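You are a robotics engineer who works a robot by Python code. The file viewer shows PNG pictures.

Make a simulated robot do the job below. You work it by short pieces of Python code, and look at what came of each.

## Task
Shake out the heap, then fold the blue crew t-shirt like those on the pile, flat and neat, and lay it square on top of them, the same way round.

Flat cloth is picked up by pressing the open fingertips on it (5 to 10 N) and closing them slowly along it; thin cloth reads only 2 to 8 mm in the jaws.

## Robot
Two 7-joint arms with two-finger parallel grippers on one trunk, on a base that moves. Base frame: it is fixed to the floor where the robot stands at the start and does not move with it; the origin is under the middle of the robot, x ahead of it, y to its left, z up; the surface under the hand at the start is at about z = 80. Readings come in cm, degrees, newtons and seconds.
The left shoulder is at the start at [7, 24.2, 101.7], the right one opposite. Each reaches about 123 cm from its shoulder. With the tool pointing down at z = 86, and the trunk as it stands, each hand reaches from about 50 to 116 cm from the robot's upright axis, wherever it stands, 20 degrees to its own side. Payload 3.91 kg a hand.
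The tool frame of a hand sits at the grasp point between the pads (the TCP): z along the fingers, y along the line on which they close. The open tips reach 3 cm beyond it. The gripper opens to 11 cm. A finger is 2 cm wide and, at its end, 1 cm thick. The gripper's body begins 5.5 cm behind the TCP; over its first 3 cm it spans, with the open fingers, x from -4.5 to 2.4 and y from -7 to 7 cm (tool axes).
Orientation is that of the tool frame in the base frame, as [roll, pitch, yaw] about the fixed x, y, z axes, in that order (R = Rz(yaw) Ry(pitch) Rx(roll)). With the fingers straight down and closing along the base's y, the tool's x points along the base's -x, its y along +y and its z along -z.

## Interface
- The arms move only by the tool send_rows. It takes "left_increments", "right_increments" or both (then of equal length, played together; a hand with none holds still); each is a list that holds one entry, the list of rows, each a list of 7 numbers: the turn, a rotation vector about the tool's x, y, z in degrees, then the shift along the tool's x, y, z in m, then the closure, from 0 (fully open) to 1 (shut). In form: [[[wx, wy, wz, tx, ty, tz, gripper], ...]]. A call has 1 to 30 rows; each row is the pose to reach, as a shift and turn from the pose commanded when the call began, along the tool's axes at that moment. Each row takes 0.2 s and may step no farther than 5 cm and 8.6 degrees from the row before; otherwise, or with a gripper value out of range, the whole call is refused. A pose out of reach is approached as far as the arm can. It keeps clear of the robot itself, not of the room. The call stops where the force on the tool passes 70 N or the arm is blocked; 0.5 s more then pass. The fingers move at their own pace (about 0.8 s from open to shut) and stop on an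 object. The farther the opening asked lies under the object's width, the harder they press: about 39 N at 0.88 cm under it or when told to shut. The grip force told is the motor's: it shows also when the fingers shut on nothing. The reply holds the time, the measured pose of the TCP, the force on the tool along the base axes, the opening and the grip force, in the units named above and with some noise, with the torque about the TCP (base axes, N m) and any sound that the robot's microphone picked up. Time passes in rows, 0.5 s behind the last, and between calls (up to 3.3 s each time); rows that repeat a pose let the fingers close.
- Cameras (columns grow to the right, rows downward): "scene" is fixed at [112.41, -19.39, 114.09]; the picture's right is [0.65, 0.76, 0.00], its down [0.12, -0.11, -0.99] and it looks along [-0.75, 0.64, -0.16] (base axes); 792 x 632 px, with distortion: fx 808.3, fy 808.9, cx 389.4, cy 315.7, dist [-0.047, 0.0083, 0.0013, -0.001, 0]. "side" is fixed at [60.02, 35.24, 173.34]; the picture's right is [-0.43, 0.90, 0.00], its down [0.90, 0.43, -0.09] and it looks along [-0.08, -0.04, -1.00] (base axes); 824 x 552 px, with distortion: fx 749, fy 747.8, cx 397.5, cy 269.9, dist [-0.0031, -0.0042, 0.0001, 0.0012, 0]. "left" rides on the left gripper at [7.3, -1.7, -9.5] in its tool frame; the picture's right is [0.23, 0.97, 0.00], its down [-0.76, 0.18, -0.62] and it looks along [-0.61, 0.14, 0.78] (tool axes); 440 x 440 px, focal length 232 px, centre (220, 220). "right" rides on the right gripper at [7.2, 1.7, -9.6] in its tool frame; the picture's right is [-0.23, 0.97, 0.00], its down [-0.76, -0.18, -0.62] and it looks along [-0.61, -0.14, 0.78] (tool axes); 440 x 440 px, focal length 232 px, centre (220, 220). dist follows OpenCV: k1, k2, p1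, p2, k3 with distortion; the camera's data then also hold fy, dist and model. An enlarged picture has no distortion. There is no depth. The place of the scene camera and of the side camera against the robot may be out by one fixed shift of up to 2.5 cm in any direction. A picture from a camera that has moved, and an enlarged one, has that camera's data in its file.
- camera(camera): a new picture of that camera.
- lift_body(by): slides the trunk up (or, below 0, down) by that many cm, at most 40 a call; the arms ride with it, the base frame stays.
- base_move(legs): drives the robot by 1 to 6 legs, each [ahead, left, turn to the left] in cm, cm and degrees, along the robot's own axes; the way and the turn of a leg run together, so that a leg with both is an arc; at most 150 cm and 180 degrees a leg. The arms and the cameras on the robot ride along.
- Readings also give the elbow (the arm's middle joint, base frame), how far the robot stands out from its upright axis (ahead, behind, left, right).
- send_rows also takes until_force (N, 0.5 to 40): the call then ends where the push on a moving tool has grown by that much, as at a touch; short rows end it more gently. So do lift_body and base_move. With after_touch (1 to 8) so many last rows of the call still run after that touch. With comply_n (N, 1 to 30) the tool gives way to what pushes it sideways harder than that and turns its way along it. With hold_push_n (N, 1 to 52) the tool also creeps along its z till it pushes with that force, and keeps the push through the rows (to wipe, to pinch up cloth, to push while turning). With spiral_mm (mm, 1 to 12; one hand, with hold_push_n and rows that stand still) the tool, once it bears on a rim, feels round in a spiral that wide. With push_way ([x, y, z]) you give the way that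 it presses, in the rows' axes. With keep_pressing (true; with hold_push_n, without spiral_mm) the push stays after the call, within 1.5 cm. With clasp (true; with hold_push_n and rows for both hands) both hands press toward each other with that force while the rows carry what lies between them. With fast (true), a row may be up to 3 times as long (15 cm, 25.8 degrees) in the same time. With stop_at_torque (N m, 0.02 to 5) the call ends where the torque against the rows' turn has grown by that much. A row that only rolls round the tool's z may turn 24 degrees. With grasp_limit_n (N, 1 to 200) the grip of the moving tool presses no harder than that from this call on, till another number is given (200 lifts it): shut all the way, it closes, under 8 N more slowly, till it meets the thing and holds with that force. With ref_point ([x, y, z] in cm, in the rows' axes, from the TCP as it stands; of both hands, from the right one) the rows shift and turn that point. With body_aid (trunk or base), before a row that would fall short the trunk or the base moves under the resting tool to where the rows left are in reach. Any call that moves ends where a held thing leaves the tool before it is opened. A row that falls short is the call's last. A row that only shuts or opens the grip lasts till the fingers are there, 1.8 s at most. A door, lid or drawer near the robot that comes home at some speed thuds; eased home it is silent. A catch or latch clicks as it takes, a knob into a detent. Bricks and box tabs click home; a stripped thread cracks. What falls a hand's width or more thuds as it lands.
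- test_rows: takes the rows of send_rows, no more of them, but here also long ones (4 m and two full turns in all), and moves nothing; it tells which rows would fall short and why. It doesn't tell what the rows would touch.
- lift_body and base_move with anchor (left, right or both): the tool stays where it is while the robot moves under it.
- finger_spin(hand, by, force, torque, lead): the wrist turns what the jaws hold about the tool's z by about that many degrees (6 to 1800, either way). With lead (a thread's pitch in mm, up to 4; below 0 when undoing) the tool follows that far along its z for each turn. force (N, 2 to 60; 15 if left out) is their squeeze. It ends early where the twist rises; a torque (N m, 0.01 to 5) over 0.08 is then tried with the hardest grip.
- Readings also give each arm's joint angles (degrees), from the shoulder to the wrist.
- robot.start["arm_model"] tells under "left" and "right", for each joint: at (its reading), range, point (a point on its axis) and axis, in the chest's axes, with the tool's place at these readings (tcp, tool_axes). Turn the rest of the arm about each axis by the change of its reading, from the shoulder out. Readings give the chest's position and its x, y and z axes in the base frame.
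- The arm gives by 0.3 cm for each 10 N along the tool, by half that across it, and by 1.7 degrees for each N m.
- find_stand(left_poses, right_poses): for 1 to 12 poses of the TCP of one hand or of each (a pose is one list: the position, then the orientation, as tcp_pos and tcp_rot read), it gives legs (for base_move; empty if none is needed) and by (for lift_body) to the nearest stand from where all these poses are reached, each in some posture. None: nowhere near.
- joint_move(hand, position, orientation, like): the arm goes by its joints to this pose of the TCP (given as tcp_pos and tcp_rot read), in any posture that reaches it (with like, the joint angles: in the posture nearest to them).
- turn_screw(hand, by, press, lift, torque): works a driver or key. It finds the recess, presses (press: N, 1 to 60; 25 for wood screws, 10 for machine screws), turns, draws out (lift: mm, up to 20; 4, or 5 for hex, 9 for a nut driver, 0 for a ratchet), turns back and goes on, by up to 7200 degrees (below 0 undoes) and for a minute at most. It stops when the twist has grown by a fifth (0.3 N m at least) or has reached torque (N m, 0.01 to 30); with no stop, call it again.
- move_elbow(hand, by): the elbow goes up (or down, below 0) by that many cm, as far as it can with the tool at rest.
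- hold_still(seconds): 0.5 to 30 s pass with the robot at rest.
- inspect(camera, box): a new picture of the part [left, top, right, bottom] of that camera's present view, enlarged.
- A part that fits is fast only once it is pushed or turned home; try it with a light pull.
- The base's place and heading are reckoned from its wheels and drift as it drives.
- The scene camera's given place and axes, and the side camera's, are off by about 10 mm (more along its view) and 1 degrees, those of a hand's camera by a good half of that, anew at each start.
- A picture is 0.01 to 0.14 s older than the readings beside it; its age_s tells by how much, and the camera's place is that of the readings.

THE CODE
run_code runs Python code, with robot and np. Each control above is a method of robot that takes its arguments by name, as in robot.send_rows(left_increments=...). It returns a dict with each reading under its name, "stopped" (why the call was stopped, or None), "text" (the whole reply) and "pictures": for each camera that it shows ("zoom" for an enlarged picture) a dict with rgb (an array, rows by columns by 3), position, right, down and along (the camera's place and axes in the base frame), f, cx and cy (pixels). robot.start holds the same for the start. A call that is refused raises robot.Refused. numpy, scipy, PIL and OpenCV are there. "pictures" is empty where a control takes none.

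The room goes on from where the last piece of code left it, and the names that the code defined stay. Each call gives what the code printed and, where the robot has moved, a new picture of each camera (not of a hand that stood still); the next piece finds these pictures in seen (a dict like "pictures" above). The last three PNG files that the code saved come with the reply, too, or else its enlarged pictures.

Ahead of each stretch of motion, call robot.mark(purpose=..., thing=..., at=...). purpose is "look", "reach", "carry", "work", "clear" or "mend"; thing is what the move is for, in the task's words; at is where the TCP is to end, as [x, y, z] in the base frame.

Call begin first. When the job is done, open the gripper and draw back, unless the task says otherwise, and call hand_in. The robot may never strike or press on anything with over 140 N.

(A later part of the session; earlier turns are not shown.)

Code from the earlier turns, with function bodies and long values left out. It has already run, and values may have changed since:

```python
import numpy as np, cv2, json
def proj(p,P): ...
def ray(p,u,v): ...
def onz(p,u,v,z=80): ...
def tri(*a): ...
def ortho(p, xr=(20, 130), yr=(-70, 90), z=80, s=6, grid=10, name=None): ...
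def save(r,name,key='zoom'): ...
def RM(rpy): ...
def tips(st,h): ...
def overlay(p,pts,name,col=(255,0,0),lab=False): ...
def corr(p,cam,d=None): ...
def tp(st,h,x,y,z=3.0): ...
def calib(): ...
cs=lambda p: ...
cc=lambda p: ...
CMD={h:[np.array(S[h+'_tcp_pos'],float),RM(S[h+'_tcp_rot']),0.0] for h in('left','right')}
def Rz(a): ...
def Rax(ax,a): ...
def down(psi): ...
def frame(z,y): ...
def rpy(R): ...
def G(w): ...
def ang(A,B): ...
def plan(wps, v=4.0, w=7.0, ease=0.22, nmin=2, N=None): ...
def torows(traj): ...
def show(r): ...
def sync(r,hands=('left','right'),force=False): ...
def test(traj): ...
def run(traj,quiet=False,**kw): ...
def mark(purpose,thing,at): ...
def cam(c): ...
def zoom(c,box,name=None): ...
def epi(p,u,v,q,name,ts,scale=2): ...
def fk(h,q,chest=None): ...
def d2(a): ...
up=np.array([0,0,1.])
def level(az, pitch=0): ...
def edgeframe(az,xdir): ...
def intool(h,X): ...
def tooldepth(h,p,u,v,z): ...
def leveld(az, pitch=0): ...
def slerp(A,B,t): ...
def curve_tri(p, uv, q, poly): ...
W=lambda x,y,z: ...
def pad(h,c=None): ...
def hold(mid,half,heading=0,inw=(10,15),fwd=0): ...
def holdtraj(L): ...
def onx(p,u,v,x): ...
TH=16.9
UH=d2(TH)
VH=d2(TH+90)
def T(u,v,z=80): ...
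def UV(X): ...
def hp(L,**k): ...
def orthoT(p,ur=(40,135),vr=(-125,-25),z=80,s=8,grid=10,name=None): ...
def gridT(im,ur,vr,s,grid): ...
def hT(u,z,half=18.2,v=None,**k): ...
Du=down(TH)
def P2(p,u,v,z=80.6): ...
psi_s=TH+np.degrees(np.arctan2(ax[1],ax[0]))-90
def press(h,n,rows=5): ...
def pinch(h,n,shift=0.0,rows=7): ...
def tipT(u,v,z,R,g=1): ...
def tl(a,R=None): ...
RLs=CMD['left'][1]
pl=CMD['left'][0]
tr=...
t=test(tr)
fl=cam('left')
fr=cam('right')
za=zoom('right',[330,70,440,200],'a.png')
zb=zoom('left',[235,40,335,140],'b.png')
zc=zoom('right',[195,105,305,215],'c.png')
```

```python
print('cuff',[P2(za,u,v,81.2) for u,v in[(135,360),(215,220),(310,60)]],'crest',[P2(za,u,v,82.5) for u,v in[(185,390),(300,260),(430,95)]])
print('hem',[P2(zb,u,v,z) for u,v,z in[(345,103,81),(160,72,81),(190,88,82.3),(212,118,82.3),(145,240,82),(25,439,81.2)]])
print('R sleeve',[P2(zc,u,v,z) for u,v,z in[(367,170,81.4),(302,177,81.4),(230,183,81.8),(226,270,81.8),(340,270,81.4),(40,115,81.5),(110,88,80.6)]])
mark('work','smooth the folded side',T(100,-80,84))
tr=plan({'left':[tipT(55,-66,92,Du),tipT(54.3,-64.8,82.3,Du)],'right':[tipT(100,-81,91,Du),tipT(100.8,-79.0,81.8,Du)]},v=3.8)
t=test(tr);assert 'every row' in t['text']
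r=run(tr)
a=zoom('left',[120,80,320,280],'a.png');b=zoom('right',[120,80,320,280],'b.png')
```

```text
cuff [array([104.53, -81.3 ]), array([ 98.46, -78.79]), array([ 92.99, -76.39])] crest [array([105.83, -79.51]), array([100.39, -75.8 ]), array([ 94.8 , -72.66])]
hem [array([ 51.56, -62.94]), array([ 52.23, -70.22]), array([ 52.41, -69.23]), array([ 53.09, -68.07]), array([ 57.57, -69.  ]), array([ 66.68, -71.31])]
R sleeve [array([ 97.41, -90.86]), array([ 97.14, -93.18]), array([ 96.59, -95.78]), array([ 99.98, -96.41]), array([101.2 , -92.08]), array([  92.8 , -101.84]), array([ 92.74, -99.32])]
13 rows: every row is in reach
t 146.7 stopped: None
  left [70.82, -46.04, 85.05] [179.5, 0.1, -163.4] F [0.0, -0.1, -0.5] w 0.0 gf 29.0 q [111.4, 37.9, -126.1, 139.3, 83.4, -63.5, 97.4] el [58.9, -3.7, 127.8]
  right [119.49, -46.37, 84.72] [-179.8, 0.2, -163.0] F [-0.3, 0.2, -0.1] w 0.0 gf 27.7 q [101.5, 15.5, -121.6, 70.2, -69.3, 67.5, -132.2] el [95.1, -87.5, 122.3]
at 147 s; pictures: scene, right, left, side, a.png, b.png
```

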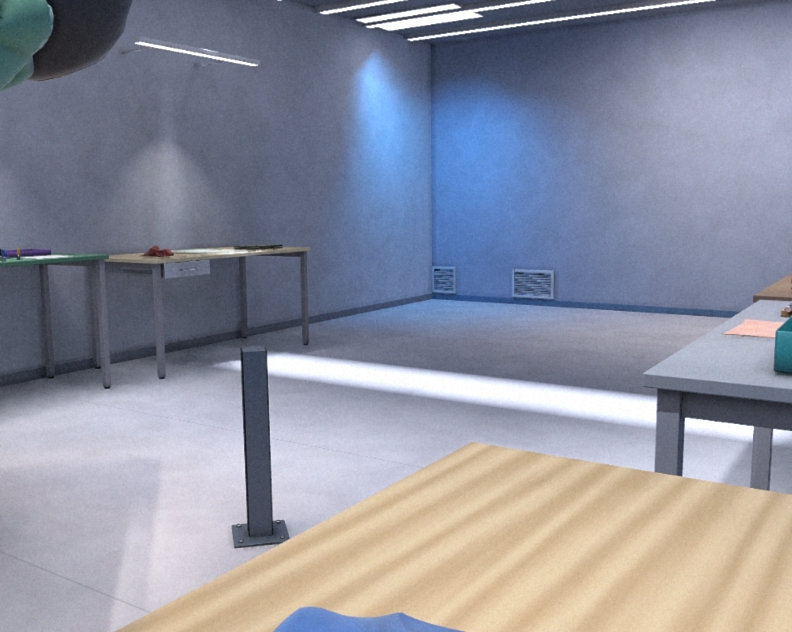

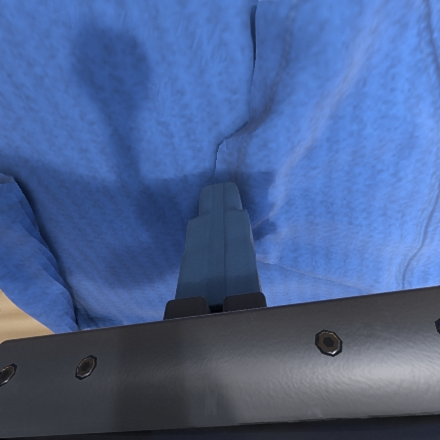

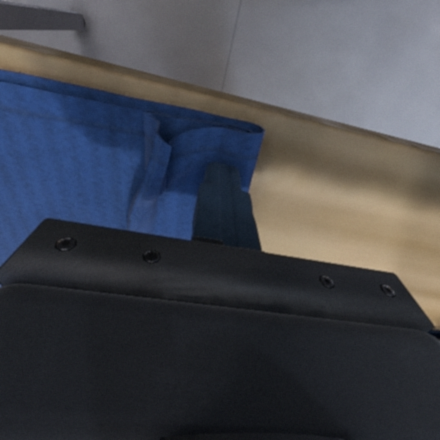

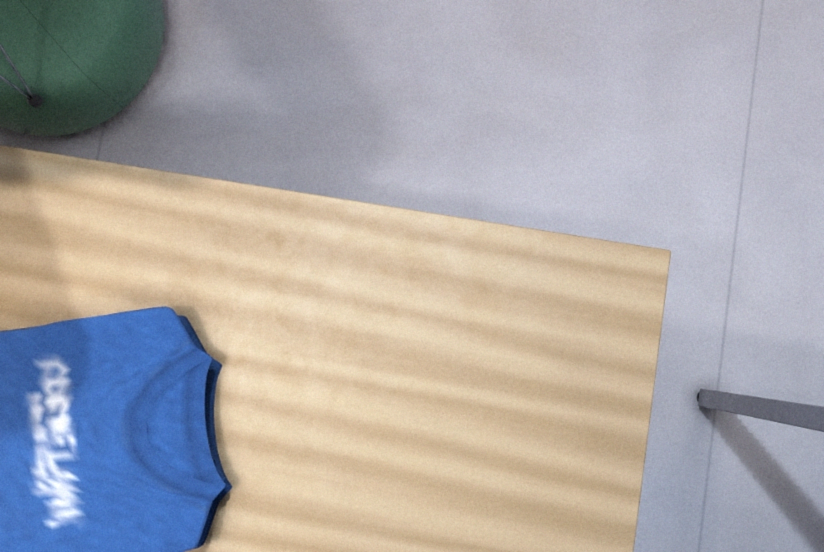

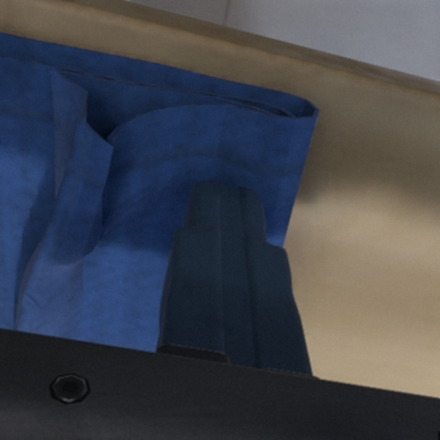

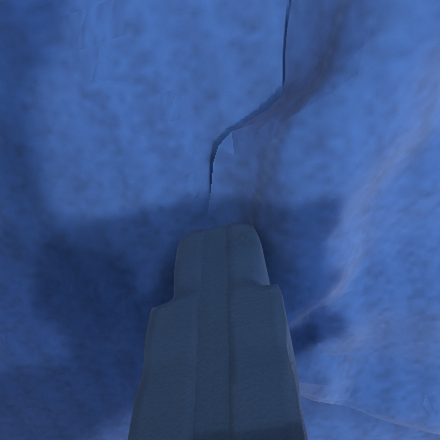

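```python
tr=plan({'left':[tipT(54.3,-66.8,81.6,Du),tipT(54.3,-70,81.3,Du),tipT(54.3,-73,81.2,Du),tipT(54.4,-75,84,Du)],
         'right':[tipT(100.9,-78.7,81.8,Du),tipT(101,-78.4,81.6,Du),tipT(101,-78.4,81.3,Du),tipT(101,-78.4,81.0,Du)]},v=1.6)
r=run(tr)
p,R,g=CMD['right'];dv=-1.5*UH-2.1*VH
L=[(p,R,1)]*3+[(p+dv*k/5,R,1) for k in range(1,6)]
r=robot.send_rows(**torows({'right':L}),hold_push_n=2);sync(r,hands=('right',),force=True);show(r)
a=zoom('left',[120,40,360,280],'a.png');b=zoom('right',[140,40,400,300],'b.png')
```

```text
t 149.3 stopped: None
  left [73.85, -55.79, 86.67] [179.5, 0.1, -163.5] F [0.0, 0.3, 0.0] w 0.0 gf 29.5 q [109.4, 25.6, -119.0, 134.6, 88.1, -64.2, 104.5] el [67.3, -11.9, 128.6]
  right [119.53, -45.76, 83.97] [-179.8, 0.2, -163.0] F [-0.2, 0.2, -0.2] w 0.0 gf 27.5 q [100.8, 14.8, -121.6, 69.4, -69.4, 67.2, -132.2] el [95.1, -86.8, 121.8]
t 151.3 stopped: None
  left [73.83, -55.81, 86.66] [179.4, 0.1, -163.4] F [0.0, 0.3, -0.1] w 0.0 gf 29.0 q [109.4, 25.6, -119.1, 134.6, 88.1, -64.2, 104.5] el [67.3, -11.9, 128.6]
  right [118.63, -48.17, 83.4] [-179.9, 0.3, -163.0] F [-0.2, 1.3, 1.5] w 0.0 gf 27.3 q [101.4, 17.4, -122.1, 73.3, -70.7, 66.0, -131.0] el [95.2, -89.3, 122.11]
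at 152 s; pictures: scene, right, left, side, a.png, b.png
```

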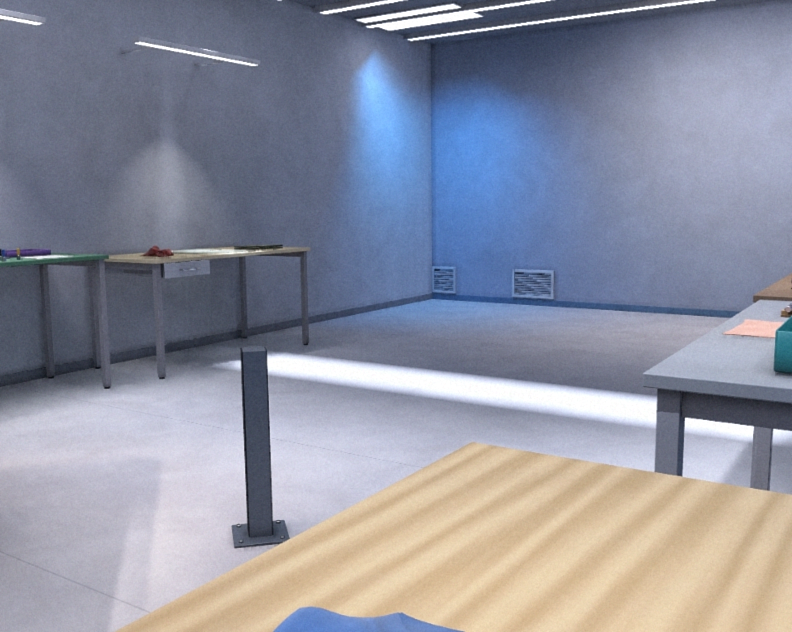

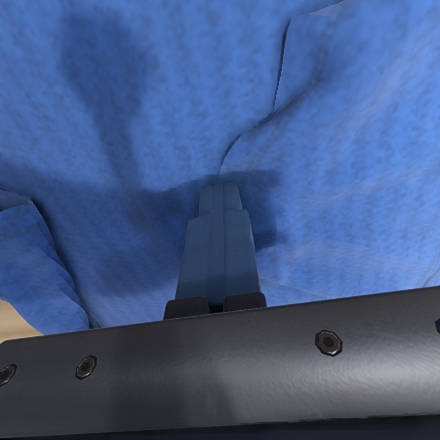

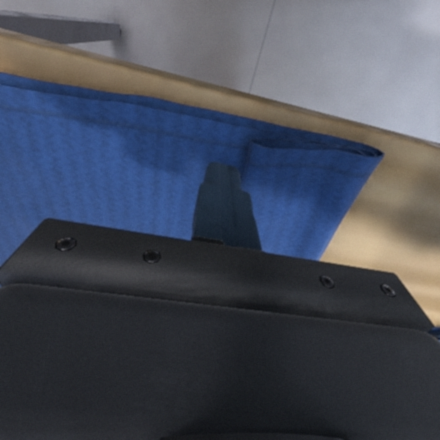

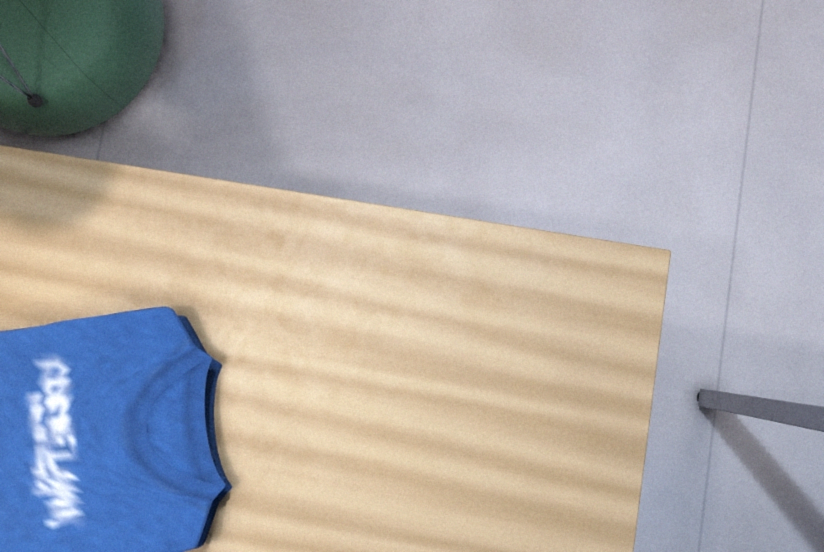

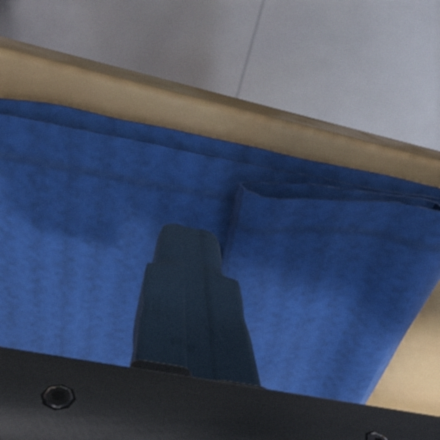

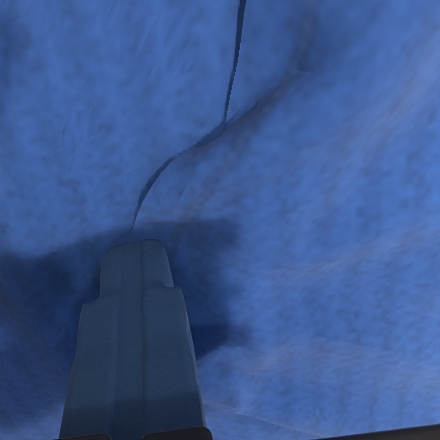

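```python
mark('reach','blue crew t-shirt (right cuff and hem corner)',T(99.3,-93.9,84))
Rs2=down(TH-9)
tr=plan({'left':[tipT(54.8,-80,88,Du,1),tipT(55.3,-92,89,tl(2),G(2.5)),tipT(55.5,-99.1,85.5,tl(3.5),G(2.5))],
         'right':[tipT(99.5,-81,86,Du,1),tipT(99.3,-88,89,down(TH-5),G(2.6)),tipT(99.3,-93.9,87,Rs2,G(2.6))]},v=3)
t=test(tr);assert 'every row' in t['text']
r=run(tr)
fl=cam('left');fr=cam('right')
orthoT(fl,ur=(46,70),vr=(-112,-86),s=26,grid=2,z=80.4,name='a.png');orthoT(fr,ur=(88,122),vr=(-108,-74),s=22,grid=2,z=81.4,name='b.png')
```

```text
12 rows: every row is in reach
resync left [-0.13  0.17 -0.51] 0.4
t 155.2 stopped: None
  left [81.83, -78.69, 87.98] [176.3, 0.2, -163.4] F [0.2, -0.1, -0.3] w 2.48 gf 0.0 q [107.1, -0.9, -110.4, 112.8, 99.2, -68.5, 108.1] el [78.5, -34.5, 128.3]
  right [122.27, -60.98, 89.94] [179.7, -0.2, -172.3] F [-0.1, 0.1, -0.1] w 2.58 gf 0.0 q [107.2, 28.3, -123.4, 78.6, -69.1, 69.1, -128.6] el [93.9, -99.9, 126.2]
at 155 s; pictures: scene, right, left, side, a.png, b.png
```

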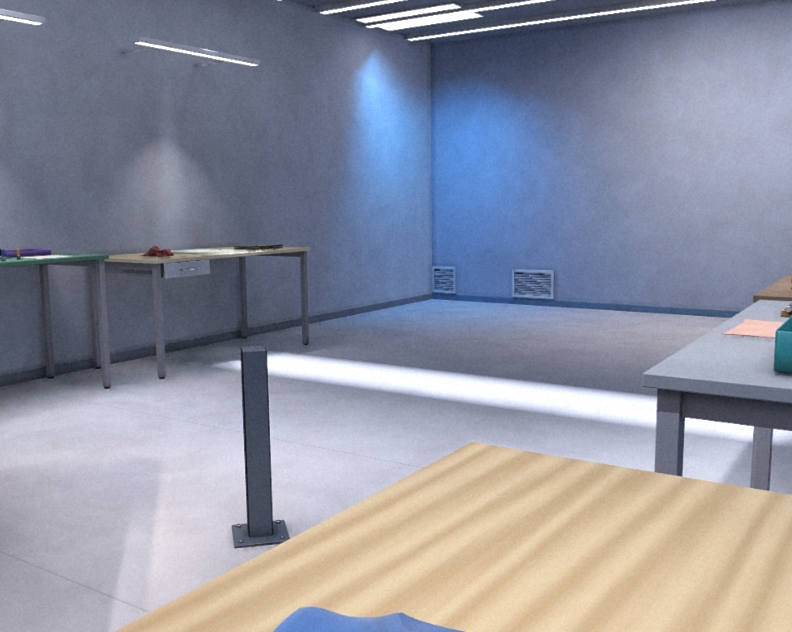

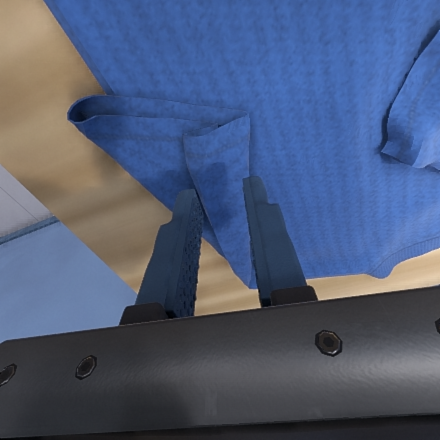

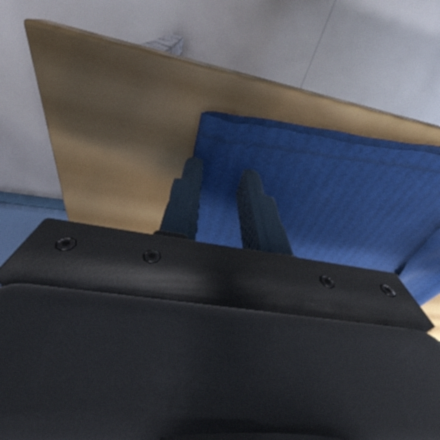

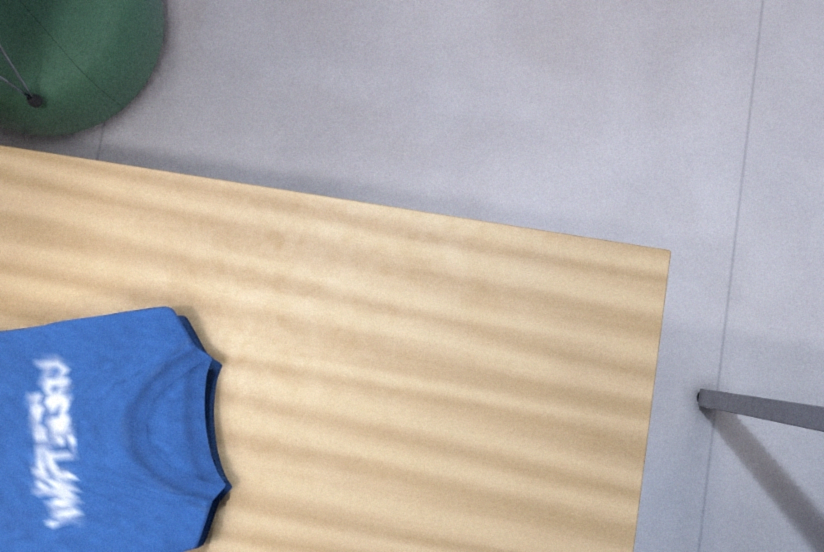

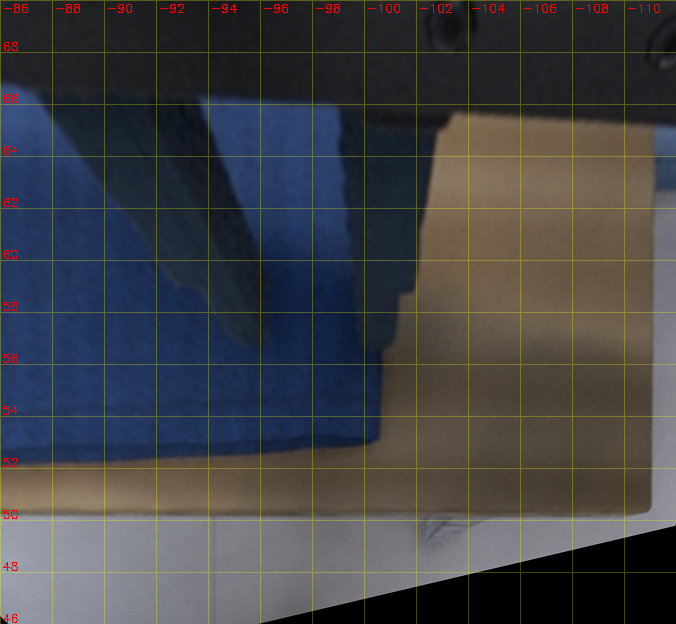

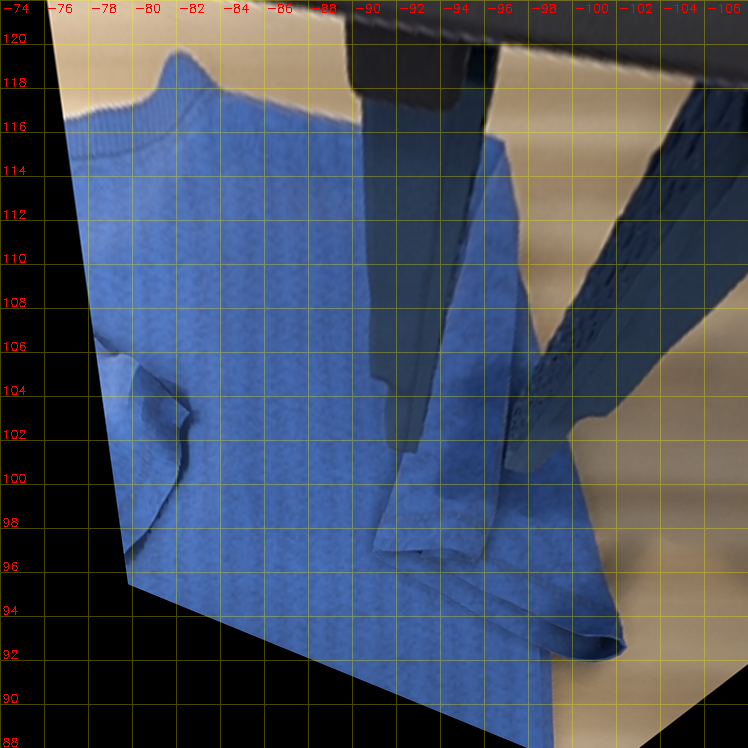

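```python
tr=plan({'left':[tipT(55.6,-99.5,81.2,tl(3.5),G(2.8))],'right':[tipT(99.0,-94.1,81.8,Rs2,G(2.8))]},v=2)
r=run(tr)
r=press('left',6,rows=6)
a=zoom('left',[140,100,300,260],'a.png')
r=pinch('left',6,shift=1.0)
b=zoom('left',[140,100,300,260],'b.png')
r=press('right',4,rows=8)
r=pinch('right',4,shift=0.6)
c=zoom('right',[130,90,310,270],'c.png')
```

```text
t 156.4 stopped: None
  left [82.2, -79.22, 84.24] [176.3, -0.4, -162.9] F [0.0, -0.4, 0.3] w 2.78 gf 0.1 q [104.9, -2.4, -112.8, 111.2, 97.5, -66.6, 108.7] el [79.3, -35.6, 126.1]
  right [122.07, -61.21, 84.67] [179.7, -0.3, -172.4] F [-0.3, -0.1, -0.2] w 2.58 gf 0.1 q [103.9, 28.2, -123.9, 78.3, -71.2, 66.3, -128.0] el [94.5, -99.6, 123.4]
t 157.9 stopped: None
  left [82.26, -79.2, 83.14] [176.3, -0.4, -162.8] F [-0.5, 0.0, 1.6] w 2.78 gf 0.2 q [104.1, -2.6, -113.5, 110.8, 96.6, -66.2, 108.8] el [79.5, -35.7, 125.3]
  right [122.06, -61.24, 84.72] [179.7, -0.3, -172.4] F [-0.3, 0.1, -0.1] w 2.58 gf 0.0 q [103.9, 28.2, -123.9, 78.3, -71.2, 66.3, -128.0] el [94.5, -99.6, 123.4]
t 160.2 stopped: None
  left [81.97, -78.23, 83.18] [176.4, -0.3, -162.9] F [1.0, -1.5, 6.0] w 0.28 gf 18.3 q [104.2, -1.6, -113.7, 111.9, 96.0, -66.0, 109.0] el [79.3, -34.8, 125.4]
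  right [122.06, -61.22, 84.73] [179.7, -0.3, -172.3] F [-0.1, -0.1, -0.1] w 2.58 gf 0.1 q [103.9, 28.2, -123.9, 78.3, -71.2, 66.3, -128.0] el [94.5, -99.6, 123.4]
t 162.1 stopped: None
  left [81.97, -78.24, 83.18] [176.4, -0.2, -162.9] F [1.2, -0.9, 6.0] w 0.28 gf 18.8 q [104.2, -1.6, -113.7, 111.9, 96.0, -66.0, 109.0] el [79.3, -34.8, 125.4]
  right [122.07, -61.24, 83.75] [179.7, -0.2, -172.4] F [0.1, 0.0, 2.2] w 2.59 gf 0.4 q [103.2, 28.0, -123.9, 78.0, -71.6, 65.8, -128.0] el [94.6, -99.4, 122.8]
t 170.7 stopped: None
  left [81.97, -78.24, 83.18] [176.4, -0.2, -162.9] F [1.2, -1.0, 5.7] w 0.28 gf 18.8 q [104.2, -1.6, -113.7, 111.9, 96.0, -66.0, 109.0] el [79.3, -34.8, 125.4]
  right [121.98, -60.7, 83.63] [179.9, -0.1, -172.2] F [0.4, -1.1, 4.0] w 0.22 gf 38.1 q [103.0, 27.6, -123.8, 77.8, -71.9, 65.9, -127.7] el [94.7, -99.0, 122.7]
at 171 s; pictures: scene, right, left, side, a.png, b.png, c.png
```

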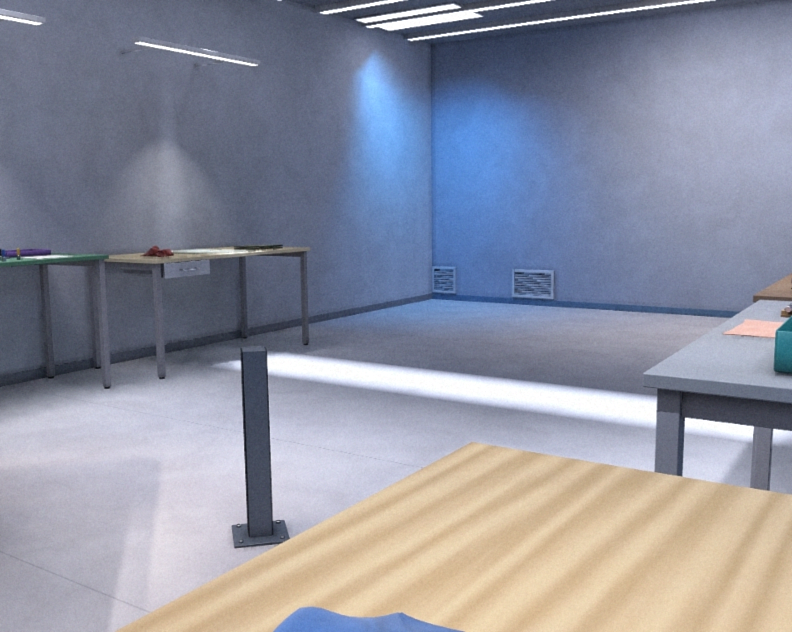

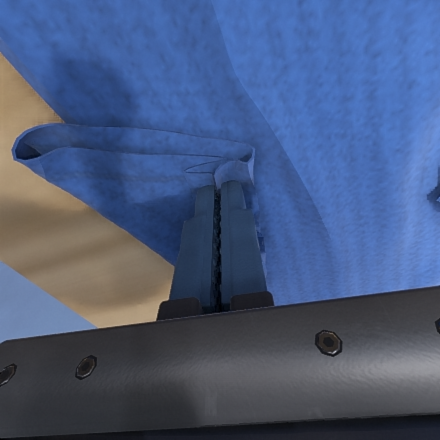

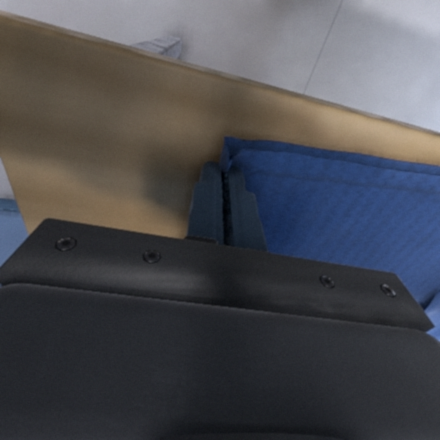

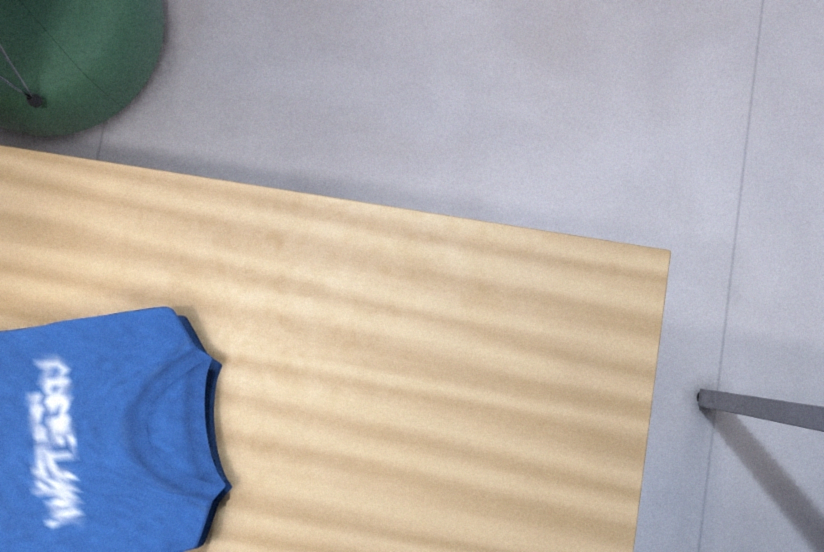

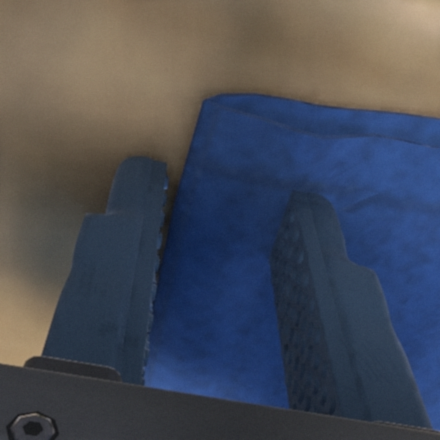

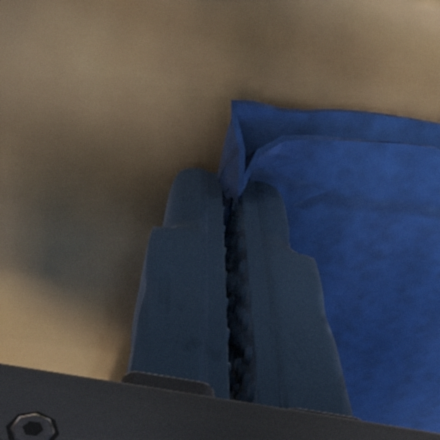

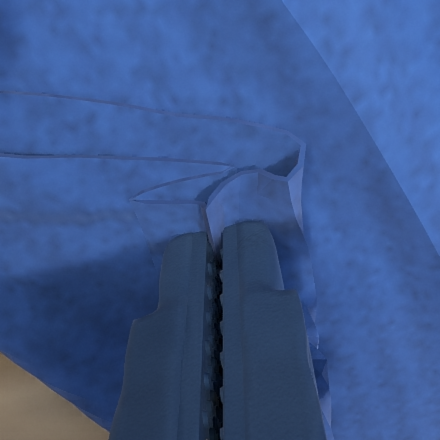

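```python
mark('work','fold the blue crew t-shirt (second side)',T(102.2,-70.8,85))
tr=plan({'left':[tipT(55.6,-97.2,84.2,tl(0))],'right':[tipT(99.4,-93.5,88,down(TH-12))]},v=2.2)
r=run(tr)
a=zoom('right',[60,40,360,340],'a.png')
```

```text
t 172.1 stopped: None
  left [81.43, -76.83, 86.96] [179.6, 0.1, -162.9] F [0.5, -0.1, -0.3] w 0.28 gf 18.8 q [106.2, 2.1, -111.1, 115.5, 96.1, -65.4, 109.2] el [78.0, -31.6, 127.4]
  right [122.25, -60.49, 90.87] [179.9, 0.1, -175.1] F [0.0, 0.1, -0.3] w 0.2 gf 38.8 q [107.5, 28.1, -122.7, 78.5, -69.5, 69.9, -125.3] el [93.8, -99.7, 126.4]
at 172 s; pictures: scene, right, left, side, a.png
```

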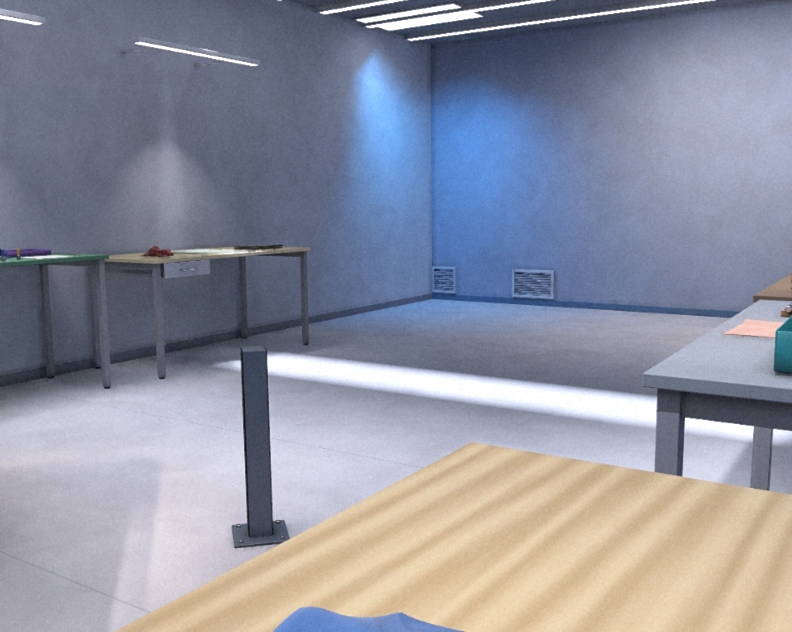

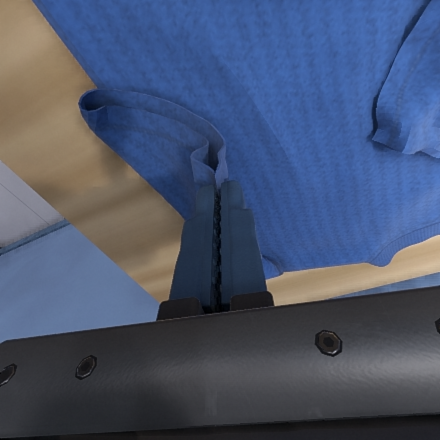

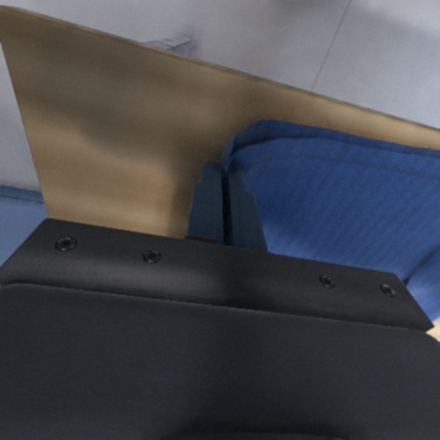

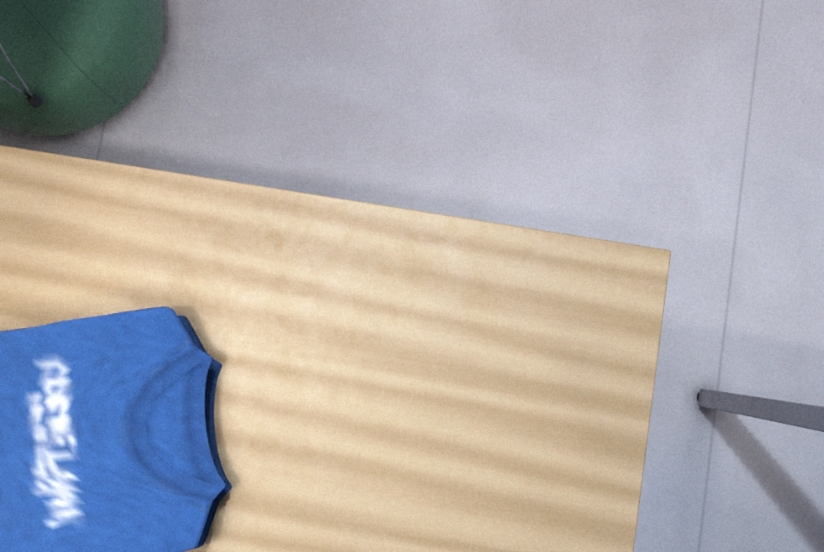

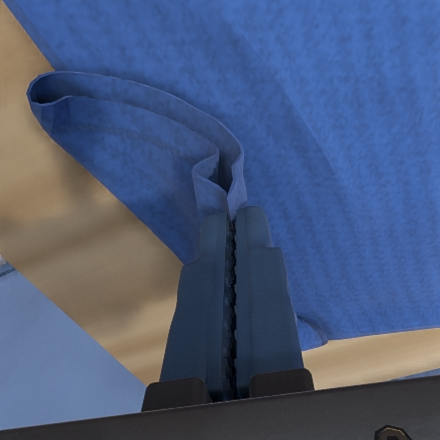

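```python
def yt(yaw,t):  # yaw in table axes; fingers lean toward the tool's -y by t
    return Rax(d2(TH+yaw),-t)@down(TH+yaw)
tr=plan({'right':[tipT(100.6,-90.5,97.3,yt(-20,0)),tipT(101.6,-78,93.5,yt(-38,10)),tipT(102.1,-72.5,86.5,yt(-49,22)),tipT(102.2,-70.8,82.7,yt(-52.6,27))],
         'left':[tipT(55.5,-91,87.2,tl(-8)),tipT(55.4,-85.5,86,tl(-22)),tipT(55.3,-83.3,83.6,tl(-32)),tipT(55.3,-82.6,82.0,tl(-35))]},v=2.4,w=6)
t=test(tr);assert 'every row' in t['text']
r=run(tr)
fl=cam('left');fr=cam('right')
orthoT(fr,ur=(75,125),vr=(-100,-50),s=15,grid=5,z=81.3,name='a.png');orthoT(fl,ur=(44,84),vr=(-100,-60),s=18,grid=5,z=81,name='b.png')
```

```text
21 rows: every row is in reach
t 177.5 stopped: None
  left [76.34, -61.16, 84.31] [-145.0, 0.4, -163.2] F [0.3, -0.8, 0.2] w 0.28 gf 18.4 q [95.2, 35.5, -113.8, 135.0, 67.3, -38.5, 106.3] el [63.0, -4.7, 116.3]
  right [119.08, -36.76, 85.35] [-153.1, -0.1, 144.3] F [0.2, 0.1, -0.1] w 0.22 gf 38.7 q [92.9, -8.9, -127.0, 29.2, -57.4, 101.6, -94.6] el [89.1, -65.5, 114.1]
at 178 s; pictures: scene, right, left, side, a.png, b.png
```

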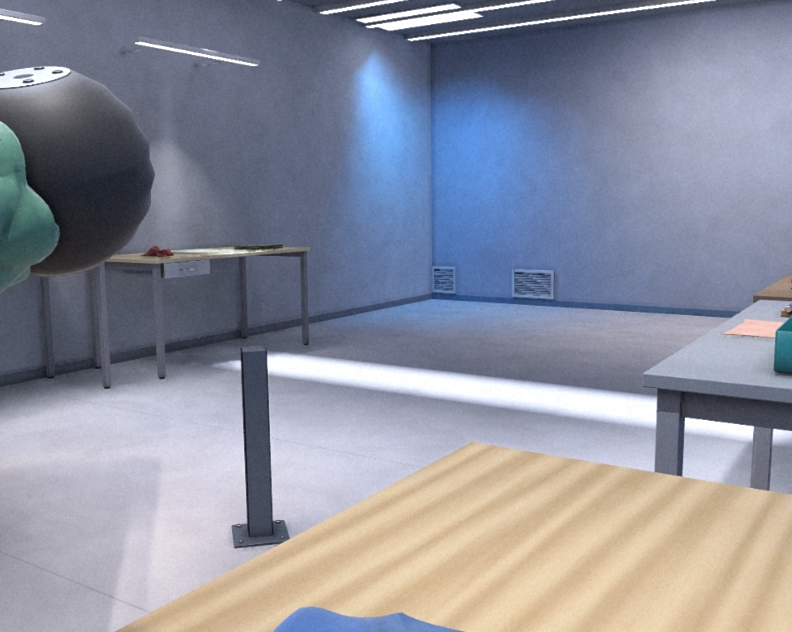

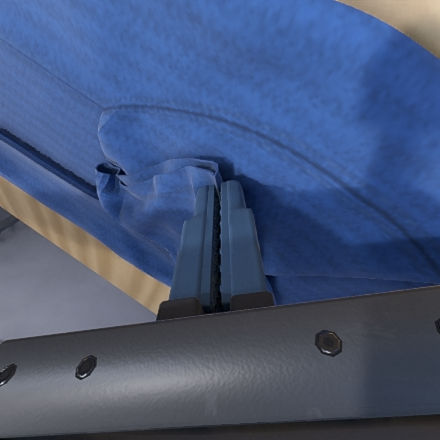

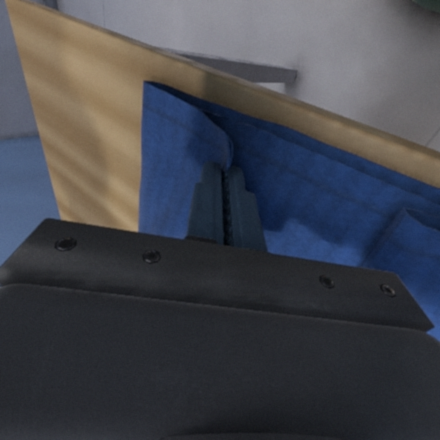

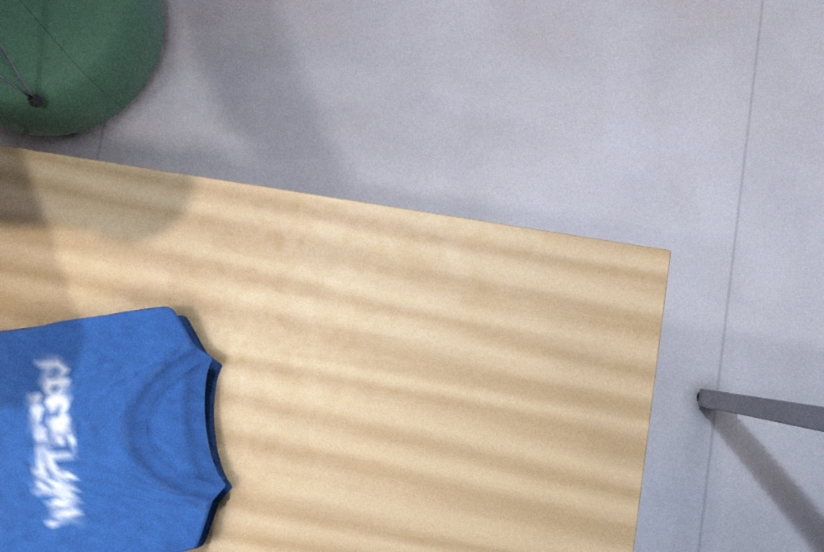

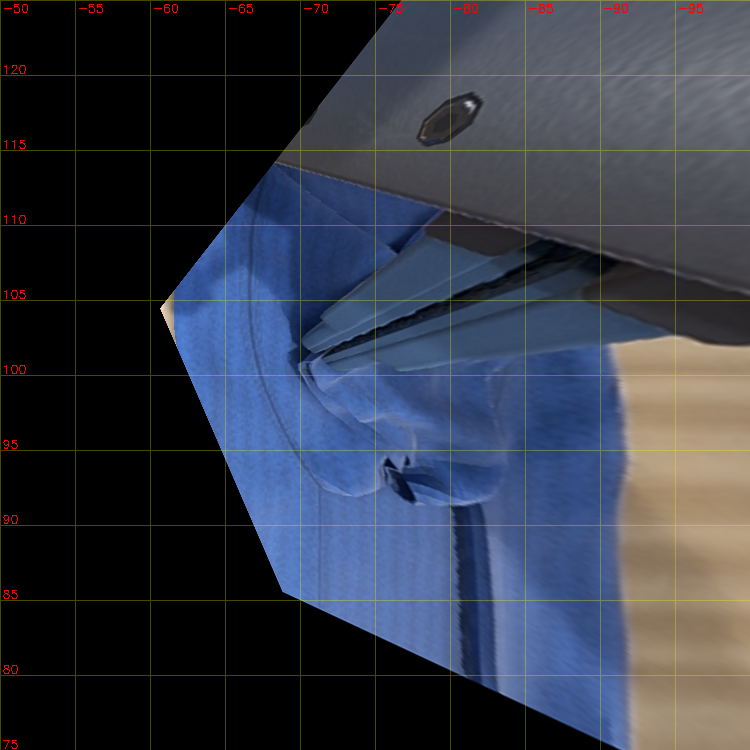

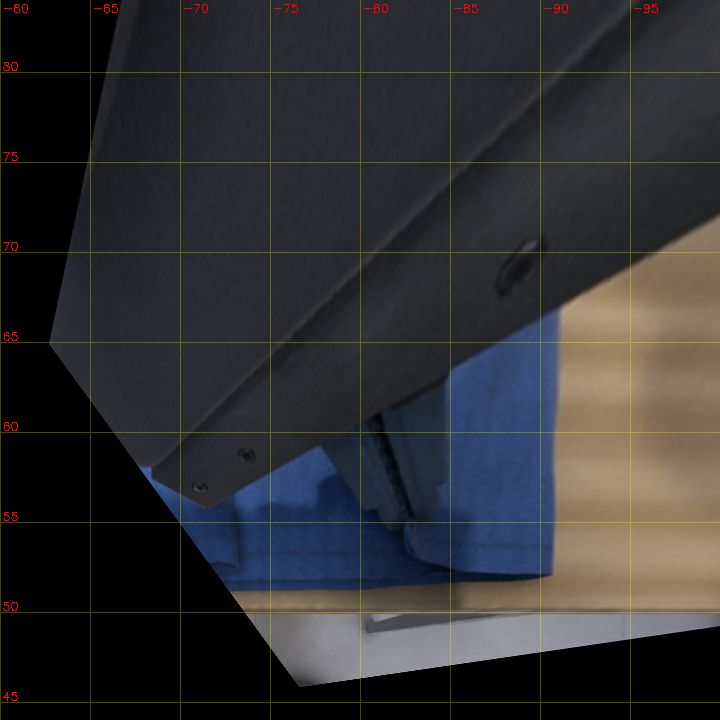

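```python
a=zoom('right',[70,110,260,300],'a.png')
b=zoom('left',[120,60,280,220],'b.png')
for z in(81.3,81.8,82.3): print(z,P2(fr,10,182,z),P2(fr,90,240,z),P2(fr,168,290,z),P2(fr,350,8,z),P2(fr,436,47,z))
```

```text
81.3 [ 76.44 -92.01] [ 89.37 -93.02] [102.   -91.91] [102.48 -61.71] [105.33 -61.4 ]
81.8 [ 77.68 -90.56] [ 90.   -91.53] [102.04 -90.47] [102.51 -61.68] [105.22 -61.39]
82.3 [ 78.92 -89.12] [ 90.64 -90.04] [102.08 -89.04] [102.53 -61.65] [105.11 -61.37]
at 178 s; pictures: a.png, b.png
```

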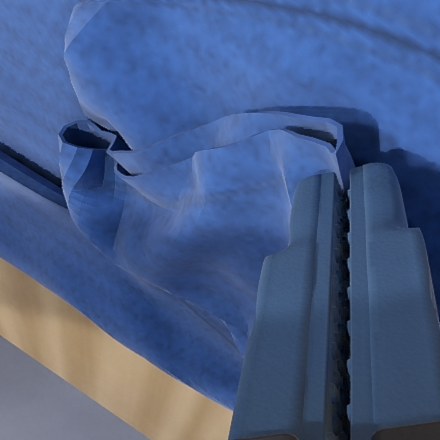

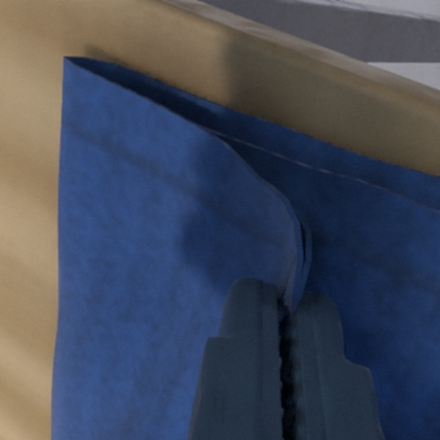

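```python
tr=plan({'right':[tipT(103.4,-68.9,82.6,yt(-50,20))],'left':[tipT(55.3,-82.0,81.9,tl(-30))]},v=1.0,w=4)
r=run(tr)
a=zoom('right',[70,110,260,300],'a.png')
fr=cam('right');orthoT(fr,ur=(75,125),vr=(-100,-50),s=15,grid=5,z=81.8,name='b.png')
```

```text
t 178.7 stopped: None
  left [76.17, -60.74, 84.27] [-149.9, 0.0, -163.1] F [0.1, -0.9, -0.3] w 0.28 gf 18.6 q [97.5, 33.8, -114.7, 134.8, 70.7, -42.1, 106.1] el [64.1, -5.8, 118.1]
  right [119.48, -34.71, 85.29] [-159.9, 0.1, 146.8] F [-0.3, -0.2, -0.1] w 0.22 gf 39.0 q [93.6, -7.5, -123.0, 32.8, -61.1, 95.1, -94.2] el [89.6, -66.6, 114.8]
at 179 s; pictures: scene, right, left, side, a.png, b.png
```

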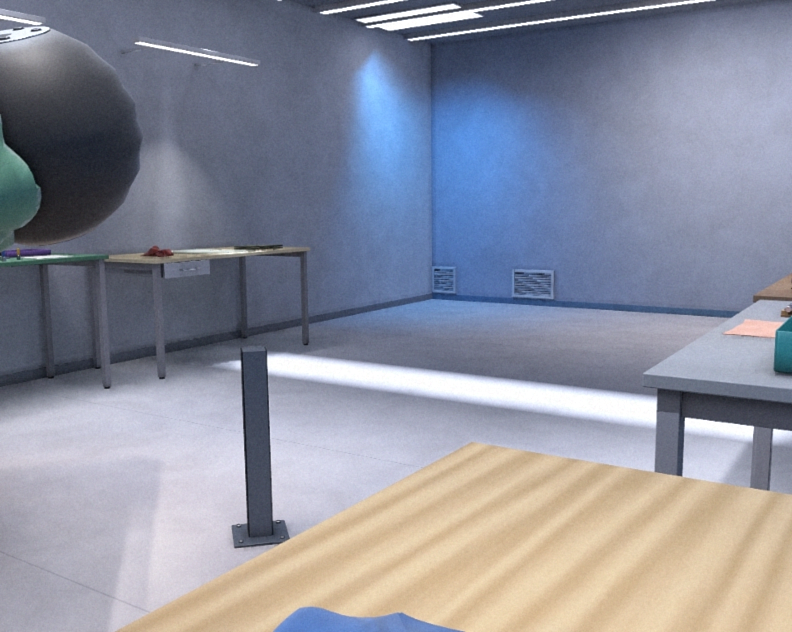

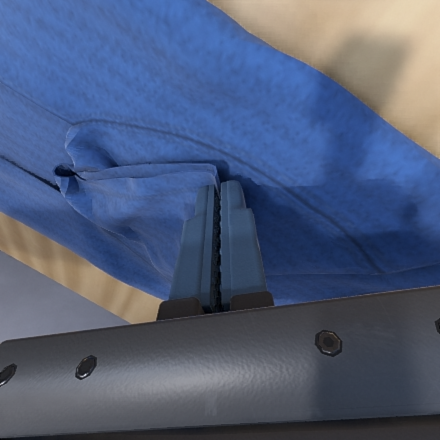

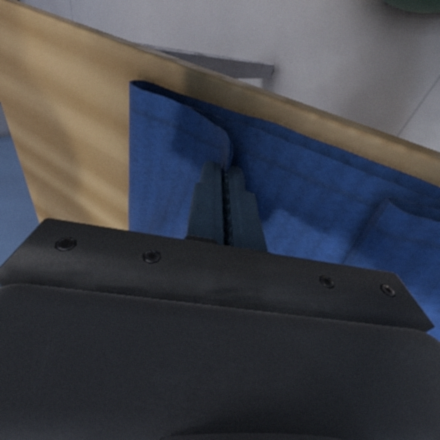

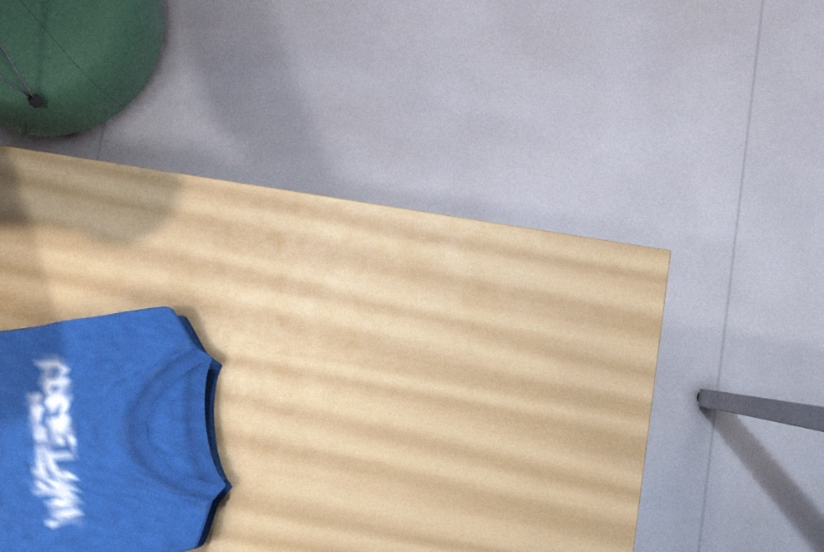

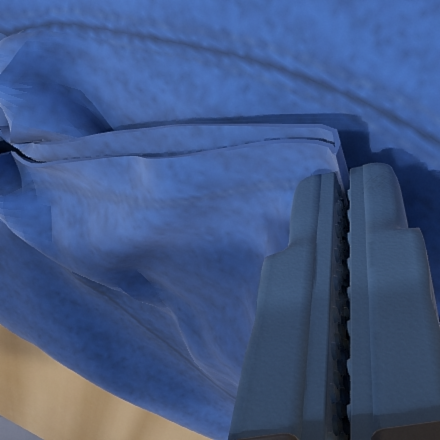

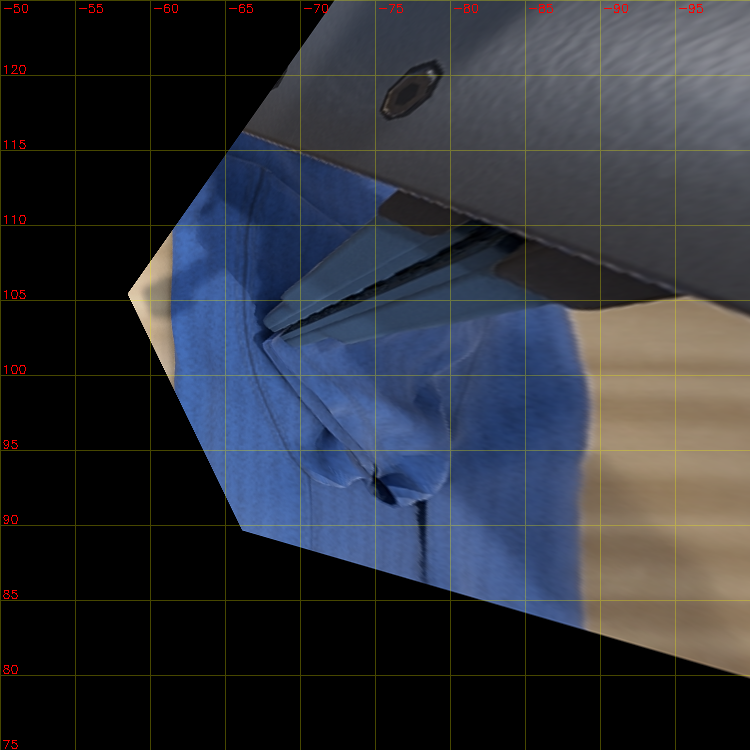

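```python
mark('clear','blue crew t-shirt',T(95,-90,112))
mm=np.array([0.794,0.607]);b0=np.array([103.4,-68.9])
tr={'right':[tipT(*(b0+mm*s),z,yt(-50,t),G(w)) for s,z,t,w in[(0.1,82.6,15,1.2),(0.5,82.4,9,1.8),(1.2,82.1,3,1.8),(2.2,81.9,0,1.8),(3.3,81.9,0,1.8),(4.2,82.6,0,1.8)]],
    'left':[tipT(55.3,v,z,tl(t),G(w)) for v,z,t,w in[(-81.9,81.9,-24,1.2),(-81.4,81.9,-16,1.8),(-80.6,81.7,-8,1.8),(-79.5,81.5,-2,1.8),(-78.2,81.5,0,1.8),(-77,82.3,0,1.8)]]}
r=run(tr,quiet=True)
tr=plan({'right':[tipT(105,-68,92,yt(-45,0),G(2)),tipT(98,-82,104,yt(-20,0),G(4)),tipT(90,-92,110,Du,G(6))],
         'left':[tipT(56,-75,92,Du,G(2)),tipT(62,-66,106,Du,G(4)),tipT(72,-60,116,Du,G(6))]},v=4)
t=test(tr);assert 'every row' in t['text']
mark('reach','blue crew t-shirt (shoulder corners)',T(114,-87,84))
r=run(tr)
fl=cam('left');fr=cam('right')
orthoT(fl,ur=(45,128),vr=(-105,-45),s=10,grid=5,z=81.3,name='a.png');orthoT(fr,ur=(75,128),vr=(-105,-50),s=14,grid=5,z=81.3,name='b.png')
```

```text
15 rows: every row is in reach
t 185.1 stopped: None
  left [86.17, -36.48, 118.79] [-179.9, 0.3, -163.1] F [0.0, 0.2, 0.0] w 5.98 gf 0.2 q [127.6, 44.4, -107.3, 113.9, 117.1, -88.4, 64.9] el [48.9, -2.0, 137.8]
  right [112.81, -61.79, 112.83] [-179.9, -0.2, -163.3] F [-0.1, 0.2, 0.0] w 6.01 gf 0.1 q [120.0, 34.8, -113.3, 90.8, -66.1, 84.9, -129.7] el [89.0, -106.7, 135.5]
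at 185 s; pictures: scene, right, left, side, a.png, b.png
```

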